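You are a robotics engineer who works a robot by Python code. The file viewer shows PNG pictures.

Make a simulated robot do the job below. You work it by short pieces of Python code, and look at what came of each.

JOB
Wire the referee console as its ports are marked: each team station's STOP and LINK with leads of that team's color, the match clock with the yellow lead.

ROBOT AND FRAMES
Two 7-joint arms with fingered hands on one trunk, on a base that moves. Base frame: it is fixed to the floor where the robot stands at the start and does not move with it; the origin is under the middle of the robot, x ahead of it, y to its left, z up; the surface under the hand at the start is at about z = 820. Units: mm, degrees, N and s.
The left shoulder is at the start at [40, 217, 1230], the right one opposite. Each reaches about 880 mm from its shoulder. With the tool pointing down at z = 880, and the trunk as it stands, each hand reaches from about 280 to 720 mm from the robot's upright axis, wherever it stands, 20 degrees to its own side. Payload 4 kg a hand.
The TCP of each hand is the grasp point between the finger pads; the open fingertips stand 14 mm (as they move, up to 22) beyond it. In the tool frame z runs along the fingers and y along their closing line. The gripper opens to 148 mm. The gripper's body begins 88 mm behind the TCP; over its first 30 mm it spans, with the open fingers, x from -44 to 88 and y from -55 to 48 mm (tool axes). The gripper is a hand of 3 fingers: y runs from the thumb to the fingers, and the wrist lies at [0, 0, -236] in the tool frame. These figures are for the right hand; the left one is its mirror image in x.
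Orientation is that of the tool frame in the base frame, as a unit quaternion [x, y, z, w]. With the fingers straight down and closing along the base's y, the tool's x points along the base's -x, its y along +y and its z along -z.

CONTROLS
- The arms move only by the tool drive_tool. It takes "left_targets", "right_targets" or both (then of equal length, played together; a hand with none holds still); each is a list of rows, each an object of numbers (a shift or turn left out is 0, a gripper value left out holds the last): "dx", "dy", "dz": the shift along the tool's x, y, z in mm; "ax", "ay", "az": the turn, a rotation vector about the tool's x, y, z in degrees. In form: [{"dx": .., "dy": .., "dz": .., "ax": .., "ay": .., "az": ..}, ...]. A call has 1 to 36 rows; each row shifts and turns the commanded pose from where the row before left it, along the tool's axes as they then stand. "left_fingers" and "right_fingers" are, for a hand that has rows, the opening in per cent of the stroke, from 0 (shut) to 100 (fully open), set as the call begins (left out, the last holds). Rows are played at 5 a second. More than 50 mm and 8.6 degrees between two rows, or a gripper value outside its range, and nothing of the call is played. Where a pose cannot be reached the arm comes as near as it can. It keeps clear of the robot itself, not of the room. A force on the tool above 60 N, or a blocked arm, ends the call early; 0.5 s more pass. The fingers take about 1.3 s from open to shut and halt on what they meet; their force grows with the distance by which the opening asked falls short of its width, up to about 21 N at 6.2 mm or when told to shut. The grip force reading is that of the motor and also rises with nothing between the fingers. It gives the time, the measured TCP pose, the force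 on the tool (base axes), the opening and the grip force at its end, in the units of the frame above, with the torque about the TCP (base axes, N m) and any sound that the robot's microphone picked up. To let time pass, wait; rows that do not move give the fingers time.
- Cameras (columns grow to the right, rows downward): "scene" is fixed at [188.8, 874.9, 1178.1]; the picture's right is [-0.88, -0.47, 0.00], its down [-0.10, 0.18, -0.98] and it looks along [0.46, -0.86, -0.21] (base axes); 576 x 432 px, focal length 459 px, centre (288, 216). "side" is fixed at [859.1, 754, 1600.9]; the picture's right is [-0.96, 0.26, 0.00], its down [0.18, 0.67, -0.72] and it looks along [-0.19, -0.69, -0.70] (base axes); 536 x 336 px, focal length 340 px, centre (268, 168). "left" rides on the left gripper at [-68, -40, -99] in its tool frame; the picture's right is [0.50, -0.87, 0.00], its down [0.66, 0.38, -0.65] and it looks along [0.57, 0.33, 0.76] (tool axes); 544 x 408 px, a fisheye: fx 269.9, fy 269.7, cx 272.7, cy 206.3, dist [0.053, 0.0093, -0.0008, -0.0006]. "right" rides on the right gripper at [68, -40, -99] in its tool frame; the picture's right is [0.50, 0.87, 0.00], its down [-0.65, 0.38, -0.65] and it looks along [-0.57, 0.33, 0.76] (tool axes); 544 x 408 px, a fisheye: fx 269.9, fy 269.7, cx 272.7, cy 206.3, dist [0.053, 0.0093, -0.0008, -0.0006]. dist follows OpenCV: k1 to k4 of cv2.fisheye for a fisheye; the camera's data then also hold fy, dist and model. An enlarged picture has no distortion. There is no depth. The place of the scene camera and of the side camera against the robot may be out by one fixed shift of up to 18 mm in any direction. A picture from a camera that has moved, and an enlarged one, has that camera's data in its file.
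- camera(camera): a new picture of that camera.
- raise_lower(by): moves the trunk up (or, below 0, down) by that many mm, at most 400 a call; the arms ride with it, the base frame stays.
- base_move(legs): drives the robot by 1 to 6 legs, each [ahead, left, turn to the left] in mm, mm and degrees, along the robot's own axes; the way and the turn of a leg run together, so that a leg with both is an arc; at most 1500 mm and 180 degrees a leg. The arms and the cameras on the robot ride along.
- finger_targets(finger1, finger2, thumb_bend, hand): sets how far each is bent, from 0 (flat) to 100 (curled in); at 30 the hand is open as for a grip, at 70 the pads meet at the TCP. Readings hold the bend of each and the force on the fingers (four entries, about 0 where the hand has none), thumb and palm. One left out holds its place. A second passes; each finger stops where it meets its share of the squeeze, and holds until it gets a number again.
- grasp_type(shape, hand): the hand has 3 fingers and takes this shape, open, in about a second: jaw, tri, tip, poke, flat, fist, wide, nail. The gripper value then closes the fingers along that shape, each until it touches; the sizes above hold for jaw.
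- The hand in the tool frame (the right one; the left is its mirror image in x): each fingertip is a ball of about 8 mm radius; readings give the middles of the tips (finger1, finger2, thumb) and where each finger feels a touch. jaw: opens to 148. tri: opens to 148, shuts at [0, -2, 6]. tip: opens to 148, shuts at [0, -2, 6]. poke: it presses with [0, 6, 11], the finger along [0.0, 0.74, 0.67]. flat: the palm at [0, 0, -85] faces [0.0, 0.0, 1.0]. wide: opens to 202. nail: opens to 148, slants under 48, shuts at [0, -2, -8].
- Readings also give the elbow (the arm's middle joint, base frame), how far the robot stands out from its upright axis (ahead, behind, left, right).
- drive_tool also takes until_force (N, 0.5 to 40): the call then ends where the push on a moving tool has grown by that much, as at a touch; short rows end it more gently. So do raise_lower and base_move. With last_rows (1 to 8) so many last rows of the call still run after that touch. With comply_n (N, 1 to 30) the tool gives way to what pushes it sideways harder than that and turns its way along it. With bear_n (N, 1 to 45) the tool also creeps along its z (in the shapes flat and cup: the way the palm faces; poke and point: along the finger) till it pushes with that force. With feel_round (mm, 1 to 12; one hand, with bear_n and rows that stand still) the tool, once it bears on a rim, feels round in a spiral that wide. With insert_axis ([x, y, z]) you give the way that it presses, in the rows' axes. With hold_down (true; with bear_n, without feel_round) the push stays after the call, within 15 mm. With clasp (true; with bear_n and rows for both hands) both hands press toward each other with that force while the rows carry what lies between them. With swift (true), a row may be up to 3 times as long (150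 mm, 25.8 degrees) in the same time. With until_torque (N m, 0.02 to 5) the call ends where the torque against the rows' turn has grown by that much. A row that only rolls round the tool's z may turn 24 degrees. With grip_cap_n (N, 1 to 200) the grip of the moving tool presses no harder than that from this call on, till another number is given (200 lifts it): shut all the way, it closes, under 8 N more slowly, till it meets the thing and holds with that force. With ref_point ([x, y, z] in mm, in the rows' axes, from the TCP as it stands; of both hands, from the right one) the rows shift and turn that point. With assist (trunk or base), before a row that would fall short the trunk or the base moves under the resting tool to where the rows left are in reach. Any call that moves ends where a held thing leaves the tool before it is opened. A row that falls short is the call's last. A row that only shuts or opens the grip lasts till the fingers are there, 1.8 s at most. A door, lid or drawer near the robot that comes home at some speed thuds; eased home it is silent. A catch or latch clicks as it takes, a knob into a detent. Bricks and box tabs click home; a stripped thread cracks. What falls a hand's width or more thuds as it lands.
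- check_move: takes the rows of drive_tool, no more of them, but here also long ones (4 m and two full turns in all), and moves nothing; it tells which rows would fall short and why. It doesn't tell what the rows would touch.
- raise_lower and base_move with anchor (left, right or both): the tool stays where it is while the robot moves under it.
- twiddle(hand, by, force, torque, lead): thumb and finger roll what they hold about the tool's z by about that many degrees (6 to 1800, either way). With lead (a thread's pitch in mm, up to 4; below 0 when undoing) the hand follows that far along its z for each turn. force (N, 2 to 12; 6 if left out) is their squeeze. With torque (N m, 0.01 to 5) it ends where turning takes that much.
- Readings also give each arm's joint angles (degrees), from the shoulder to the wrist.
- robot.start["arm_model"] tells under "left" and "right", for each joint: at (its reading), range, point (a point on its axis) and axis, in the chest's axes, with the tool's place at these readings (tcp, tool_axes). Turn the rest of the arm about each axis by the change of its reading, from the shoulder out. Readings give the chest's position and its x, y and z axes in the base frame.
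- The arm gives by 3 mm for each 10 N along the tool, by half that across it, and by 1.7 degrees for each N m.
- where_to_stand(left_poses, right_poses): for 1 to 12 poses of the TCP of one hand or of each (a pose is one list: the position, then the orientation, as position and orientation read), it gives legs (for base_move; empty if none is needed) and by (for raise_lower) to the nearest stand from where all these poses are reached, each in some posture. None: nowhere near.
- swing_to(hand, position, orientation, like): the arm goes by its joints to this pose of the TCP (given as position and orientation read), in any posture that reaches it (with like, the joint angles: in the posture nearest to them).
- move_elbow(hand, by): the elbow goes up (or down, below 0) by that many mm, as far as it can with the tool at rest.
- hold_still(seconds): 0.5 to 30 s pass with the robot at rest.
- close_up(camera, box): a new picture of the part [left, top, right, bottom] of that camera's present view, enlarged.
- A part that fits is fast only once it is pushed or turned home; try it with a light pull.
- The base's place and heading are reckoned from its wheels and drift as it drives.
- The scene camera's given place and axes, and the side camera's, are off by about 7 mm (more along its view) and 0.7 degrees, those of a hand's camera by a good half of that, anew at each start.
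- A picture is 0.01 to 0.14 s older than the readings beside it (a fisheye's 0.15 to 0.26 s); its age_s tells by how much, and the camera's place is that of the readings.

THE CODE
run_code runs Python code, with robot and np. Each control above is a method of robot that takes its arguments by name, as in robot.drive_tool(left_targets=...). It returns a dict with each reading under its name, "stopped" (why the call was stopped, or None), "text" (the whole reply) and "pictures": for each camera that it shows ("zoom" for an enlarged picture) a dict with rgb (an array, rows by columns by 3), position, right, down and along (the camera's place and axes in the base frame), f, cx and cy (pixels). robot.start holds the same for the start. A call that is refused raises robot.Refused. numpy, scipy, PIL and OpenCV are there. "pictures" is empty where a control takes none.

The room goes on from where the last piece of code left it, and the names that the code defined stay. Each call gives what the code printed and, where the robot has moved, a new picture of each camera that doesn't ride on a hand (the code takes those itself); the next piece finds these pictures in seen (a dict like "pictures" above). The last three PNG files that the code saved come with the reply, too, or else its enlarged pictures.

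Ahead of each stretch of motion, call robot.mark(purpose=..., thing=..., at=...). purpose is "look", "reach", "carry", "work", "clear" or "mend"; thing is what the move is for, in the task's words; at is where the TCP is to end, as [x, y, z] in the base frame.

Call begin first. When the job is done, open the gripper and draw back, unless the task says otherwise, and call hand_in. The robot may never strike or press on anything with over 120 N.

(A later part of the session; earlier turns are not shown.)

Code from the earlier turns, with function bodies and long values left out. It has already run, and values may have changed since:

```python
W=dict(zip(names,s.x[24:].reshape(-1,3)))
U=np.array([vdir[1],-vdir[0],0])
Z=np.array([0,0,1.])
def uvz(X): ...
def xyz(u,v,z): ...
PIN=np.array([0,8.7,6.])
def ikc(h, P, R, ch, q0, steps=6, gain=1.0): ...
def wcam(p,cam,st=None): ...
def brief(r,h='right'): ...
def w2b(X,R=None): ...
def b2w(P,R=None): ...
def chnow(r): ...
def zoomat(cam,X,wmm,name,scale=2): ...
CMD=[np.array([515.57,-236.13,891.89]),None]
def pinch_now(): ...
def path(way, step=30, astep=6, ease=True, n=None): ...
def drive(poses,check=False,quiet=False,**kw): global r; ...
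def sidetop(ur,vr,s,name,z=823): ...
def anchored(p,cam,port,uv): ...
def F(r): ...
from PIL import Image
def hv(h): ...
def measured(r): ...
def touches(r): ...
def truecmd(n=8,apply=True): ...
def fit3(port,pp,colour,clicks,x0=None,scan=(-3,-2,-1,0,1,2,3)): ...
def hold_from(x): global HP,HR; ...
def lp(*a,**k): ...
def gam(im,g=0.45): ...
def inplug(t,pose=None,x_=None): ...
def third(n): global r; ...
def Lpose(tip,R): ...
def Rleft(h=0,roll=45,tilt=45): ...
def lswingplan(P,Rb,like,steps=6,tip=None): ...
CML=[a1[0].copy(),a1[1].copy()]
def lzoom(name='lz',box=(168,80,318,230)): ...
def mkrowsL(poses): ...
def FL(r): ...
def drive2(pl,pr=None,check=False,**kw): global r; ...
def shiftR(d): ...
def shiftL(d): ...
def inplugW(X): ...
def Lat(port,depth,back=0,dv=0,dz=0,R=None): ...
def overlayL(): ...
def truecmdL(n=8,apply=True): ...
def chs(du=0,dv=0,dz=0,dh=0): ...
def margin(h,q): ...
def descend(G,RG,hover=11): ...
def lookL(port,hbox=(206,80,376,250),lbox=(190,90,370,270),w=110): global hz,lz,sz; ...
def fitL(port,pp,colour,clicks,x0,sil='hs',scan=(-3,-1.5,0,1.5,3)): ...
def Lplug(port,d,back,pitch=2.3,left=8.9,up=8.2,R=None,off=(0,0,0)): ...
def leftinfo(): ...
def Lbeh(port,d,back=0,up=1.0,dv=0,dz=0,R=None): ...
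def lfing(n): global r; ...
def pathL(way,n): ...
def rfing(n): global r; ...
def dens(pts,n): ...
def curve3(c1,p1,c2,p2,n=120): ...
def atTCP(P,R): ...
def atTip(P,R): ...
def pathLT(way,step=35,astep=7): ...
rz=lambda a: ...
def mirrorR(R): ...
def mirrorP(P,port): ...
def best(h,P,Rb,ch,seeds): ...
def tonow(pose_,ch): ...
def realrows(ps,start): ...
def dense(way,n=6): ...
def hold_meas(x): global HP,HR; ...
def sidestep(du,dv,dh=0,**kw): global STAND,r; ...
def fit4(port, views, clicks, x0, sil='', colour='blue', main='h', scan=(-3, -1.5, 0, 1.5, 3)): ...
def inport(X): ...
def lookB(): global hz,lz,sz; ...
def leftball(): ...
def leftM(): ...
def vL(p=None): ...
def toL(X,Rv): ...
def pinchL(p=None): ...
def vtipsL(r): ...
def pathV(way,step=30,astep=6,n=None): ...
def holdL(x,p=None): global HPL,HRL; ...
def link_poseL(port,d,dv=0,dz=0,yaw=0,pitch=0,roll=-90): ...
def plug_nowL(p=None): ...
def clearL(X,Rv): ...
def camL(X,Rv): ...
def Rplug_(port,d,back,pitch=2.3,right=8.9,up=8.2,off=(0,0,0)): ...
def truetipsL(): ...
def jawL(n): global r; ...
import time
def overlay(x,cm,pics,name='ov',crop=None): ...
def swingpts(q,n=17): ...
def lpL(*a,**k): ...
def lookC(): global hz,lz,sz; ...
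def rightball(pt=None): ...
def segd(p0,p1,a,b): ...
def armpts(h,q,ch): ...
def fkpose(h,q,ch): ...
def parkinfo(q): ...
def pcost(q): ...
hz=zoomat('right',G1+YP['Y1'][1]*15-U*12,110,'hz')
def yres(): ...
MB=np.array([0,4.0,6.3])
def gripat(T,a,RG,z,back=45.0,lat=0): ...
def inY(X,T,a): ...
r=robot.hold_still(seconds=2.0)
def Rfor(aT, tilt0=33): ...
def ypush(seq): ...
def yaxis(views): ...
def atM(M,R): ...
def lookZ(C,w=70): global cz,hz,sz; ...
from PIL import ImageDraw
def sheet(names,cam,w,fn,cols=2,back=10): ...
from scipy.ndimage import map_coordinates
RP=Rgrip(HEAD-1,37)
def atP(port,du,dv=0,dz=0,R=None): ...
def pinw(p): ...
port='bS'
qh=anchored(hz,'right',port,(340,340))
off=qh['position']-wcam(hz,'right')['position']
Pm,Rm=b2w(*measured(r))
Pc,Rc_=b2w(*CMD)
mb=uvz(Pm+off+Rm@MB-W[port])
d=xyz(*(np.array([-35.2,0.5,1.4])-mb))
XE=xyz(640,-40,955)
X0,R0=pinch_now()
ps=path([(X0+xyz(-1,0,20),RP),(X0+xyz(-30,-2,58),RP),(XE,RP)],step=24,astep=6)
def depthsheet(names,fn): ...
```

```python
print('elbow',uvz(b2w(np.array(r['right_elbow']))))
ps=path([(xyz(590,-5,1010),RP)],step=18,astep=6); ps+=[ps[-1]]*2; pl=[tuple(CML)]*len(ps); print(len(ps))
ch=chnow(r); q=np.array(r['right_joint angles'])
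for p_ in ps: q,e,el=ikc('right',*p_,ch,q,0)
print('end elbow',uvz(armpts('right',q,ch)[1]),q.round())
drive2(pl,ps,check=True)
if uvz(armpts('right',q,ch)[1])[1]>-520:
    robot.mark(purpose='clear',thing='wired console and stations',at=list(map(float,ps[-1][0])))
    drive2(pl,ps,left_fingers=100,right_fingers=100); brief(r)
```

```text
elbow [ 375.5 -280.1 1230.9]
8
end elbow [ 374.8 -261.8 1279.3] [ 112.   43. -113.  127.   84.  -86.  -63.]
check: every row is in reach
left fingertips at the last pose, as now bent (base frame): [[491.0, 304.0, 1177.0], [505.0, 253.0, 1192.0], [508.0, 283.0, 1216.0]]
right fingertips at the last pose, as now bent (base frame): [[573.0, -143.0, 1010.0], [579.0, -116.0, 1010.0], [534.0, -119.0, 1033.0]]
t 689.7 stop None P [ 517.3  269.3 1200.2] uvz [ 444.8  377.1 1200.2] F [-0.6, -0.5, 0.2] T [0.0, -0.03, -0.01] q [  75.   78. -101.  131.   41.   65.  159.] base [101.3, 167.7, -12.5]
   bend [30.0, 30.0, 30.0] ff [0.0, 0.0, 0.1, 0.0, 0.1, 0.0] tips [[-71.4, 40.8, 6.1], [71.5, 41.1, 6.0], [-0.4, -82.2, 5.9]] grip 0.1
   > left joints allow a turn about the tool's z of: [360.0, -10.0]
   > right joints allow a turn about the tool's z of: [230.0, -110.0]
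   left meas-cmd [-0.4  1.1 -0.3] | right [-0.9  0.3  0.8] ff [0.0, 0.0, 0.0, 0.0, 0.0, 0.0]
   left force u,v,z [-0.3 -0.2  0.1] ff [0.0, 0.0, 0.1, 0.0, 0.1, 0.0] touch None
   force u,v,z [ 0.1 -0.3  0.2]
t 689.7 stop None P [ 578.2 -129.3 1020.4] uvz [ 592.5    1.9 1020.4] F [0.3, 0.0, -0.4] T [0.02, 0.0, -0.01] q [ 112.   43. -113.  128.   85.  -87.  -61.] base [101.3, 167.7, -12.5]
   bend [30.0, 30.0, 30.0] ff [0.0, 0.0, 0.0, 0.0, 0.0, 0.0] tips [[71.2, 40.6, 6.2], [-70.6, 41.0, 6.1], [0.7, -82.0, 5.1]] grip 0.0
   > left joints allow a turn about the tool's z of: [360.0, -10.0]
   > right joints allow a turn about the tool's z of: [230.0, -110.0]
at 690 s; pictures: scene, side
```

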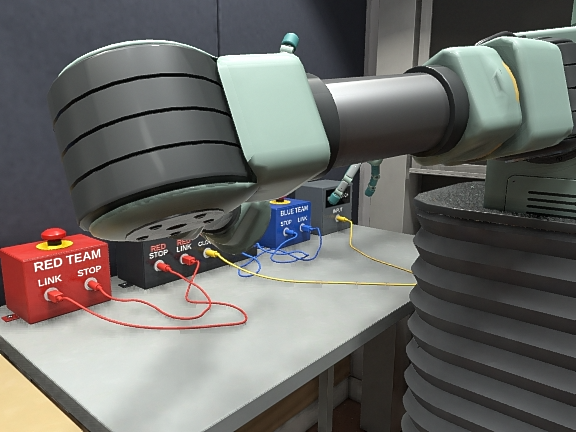

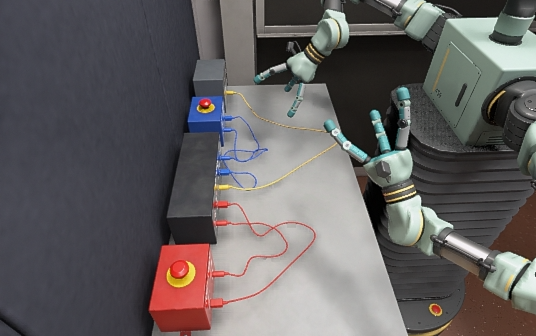

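```python
depthsheet(['rS','cRS','rL','cRL','bS','cBS','bL','cBL','kI','cC'],'sa.png')
tv=sidetop((340,960),(-380,700),1.1,'tv')
h1=robot.camera(camera='right')['pictures']['right']
a=robot.close_up(camera='scene',box=[0,170,380,340])['pictures']['zoom']['rgb']
A=Image.fromarray(a); A=A.resize((1088,int(1088*A.height/A.width)),Image.LANCZOS); B=Image.fromarray(h1['rgb']).resize((1088,816),Image.LANCZOS)
S=Image.new('RGB',(1088,A.height+816)); S.paste(A,(0,0)); S.paste(B,(0,A.height)); S.save('fin.png')
```

```text
at 690 s; pictures: sa.png, tv.png, fin.png
```

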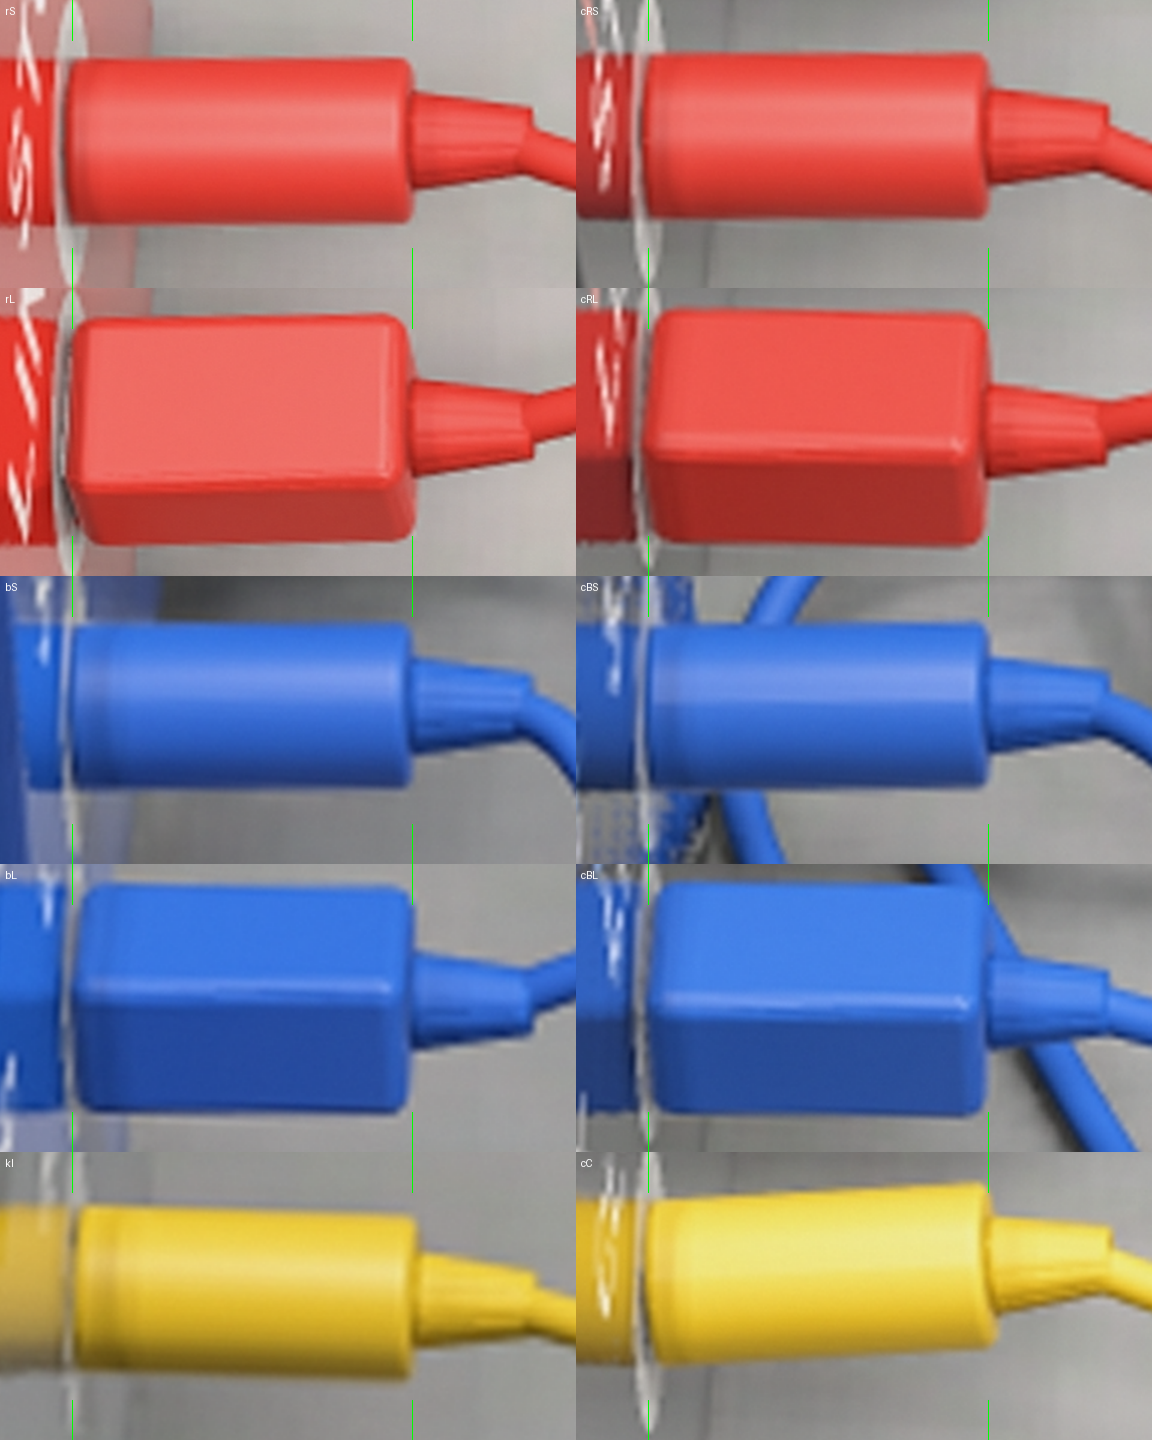

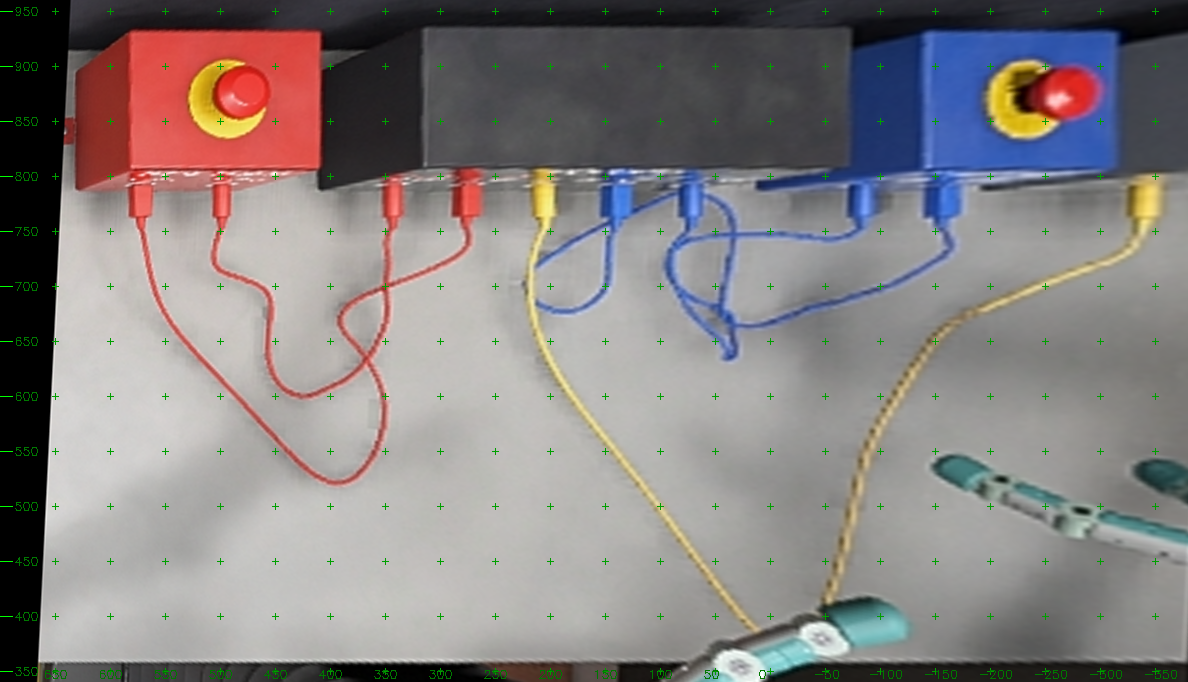

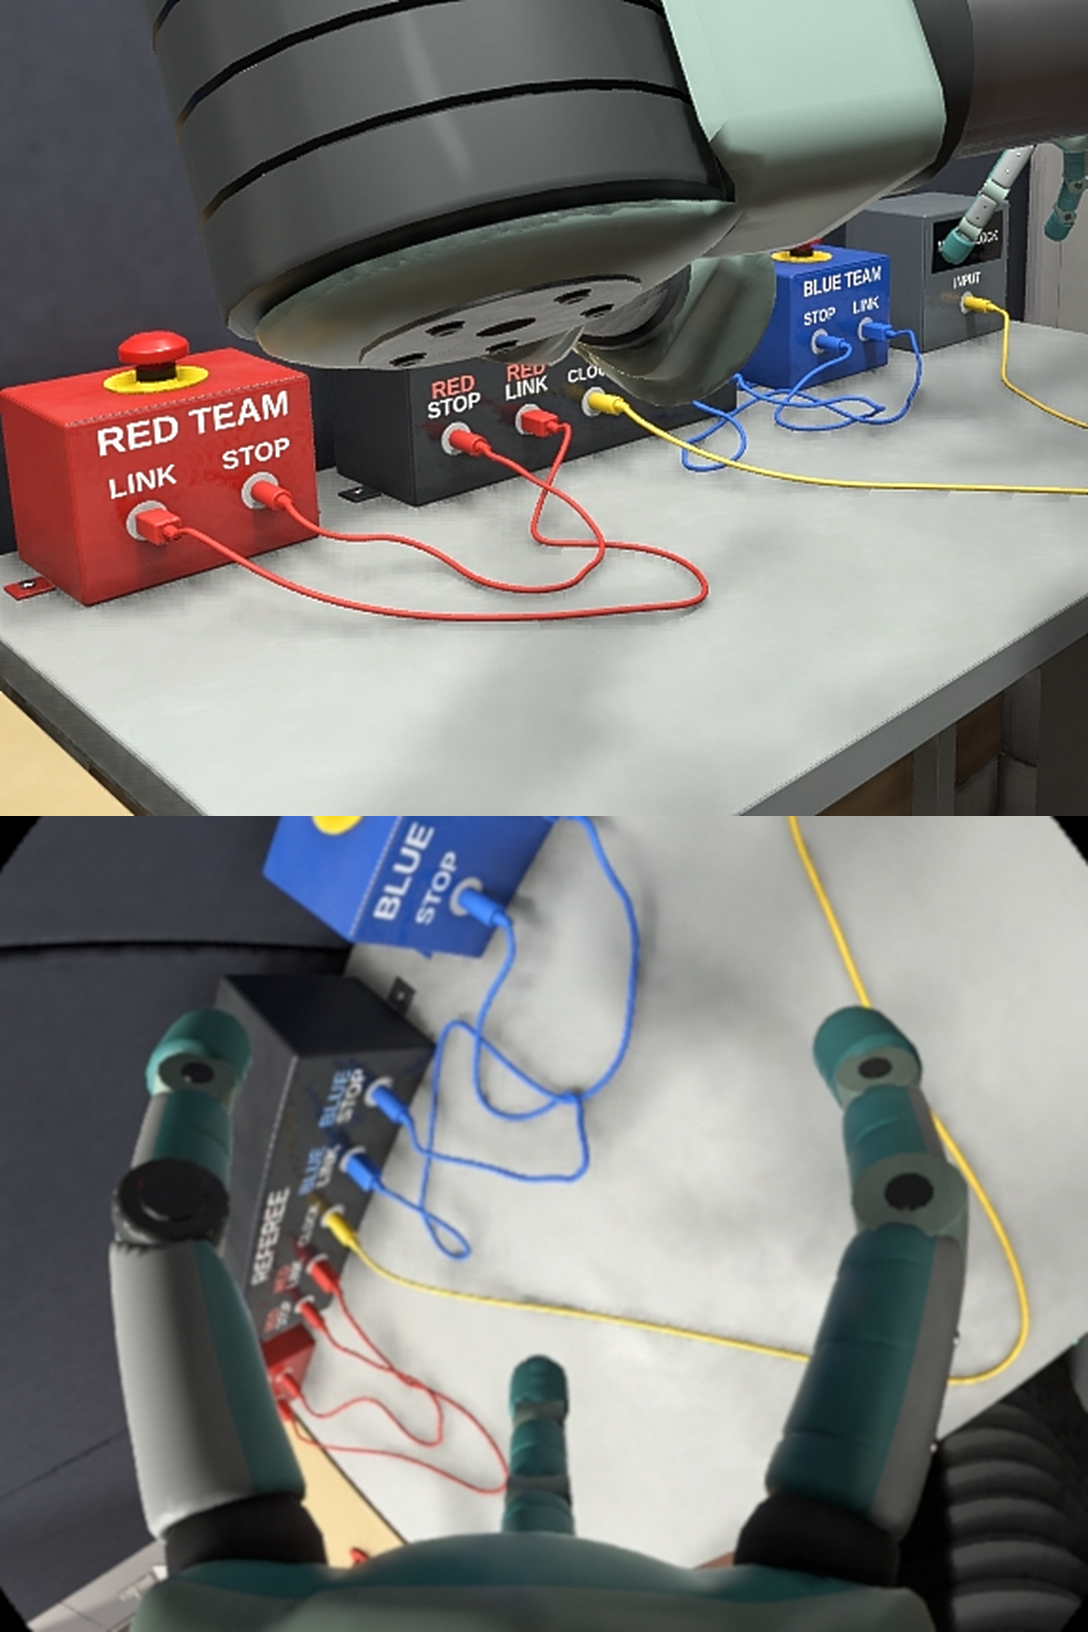

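Request:
hand_in()

```text
Handed in.
```

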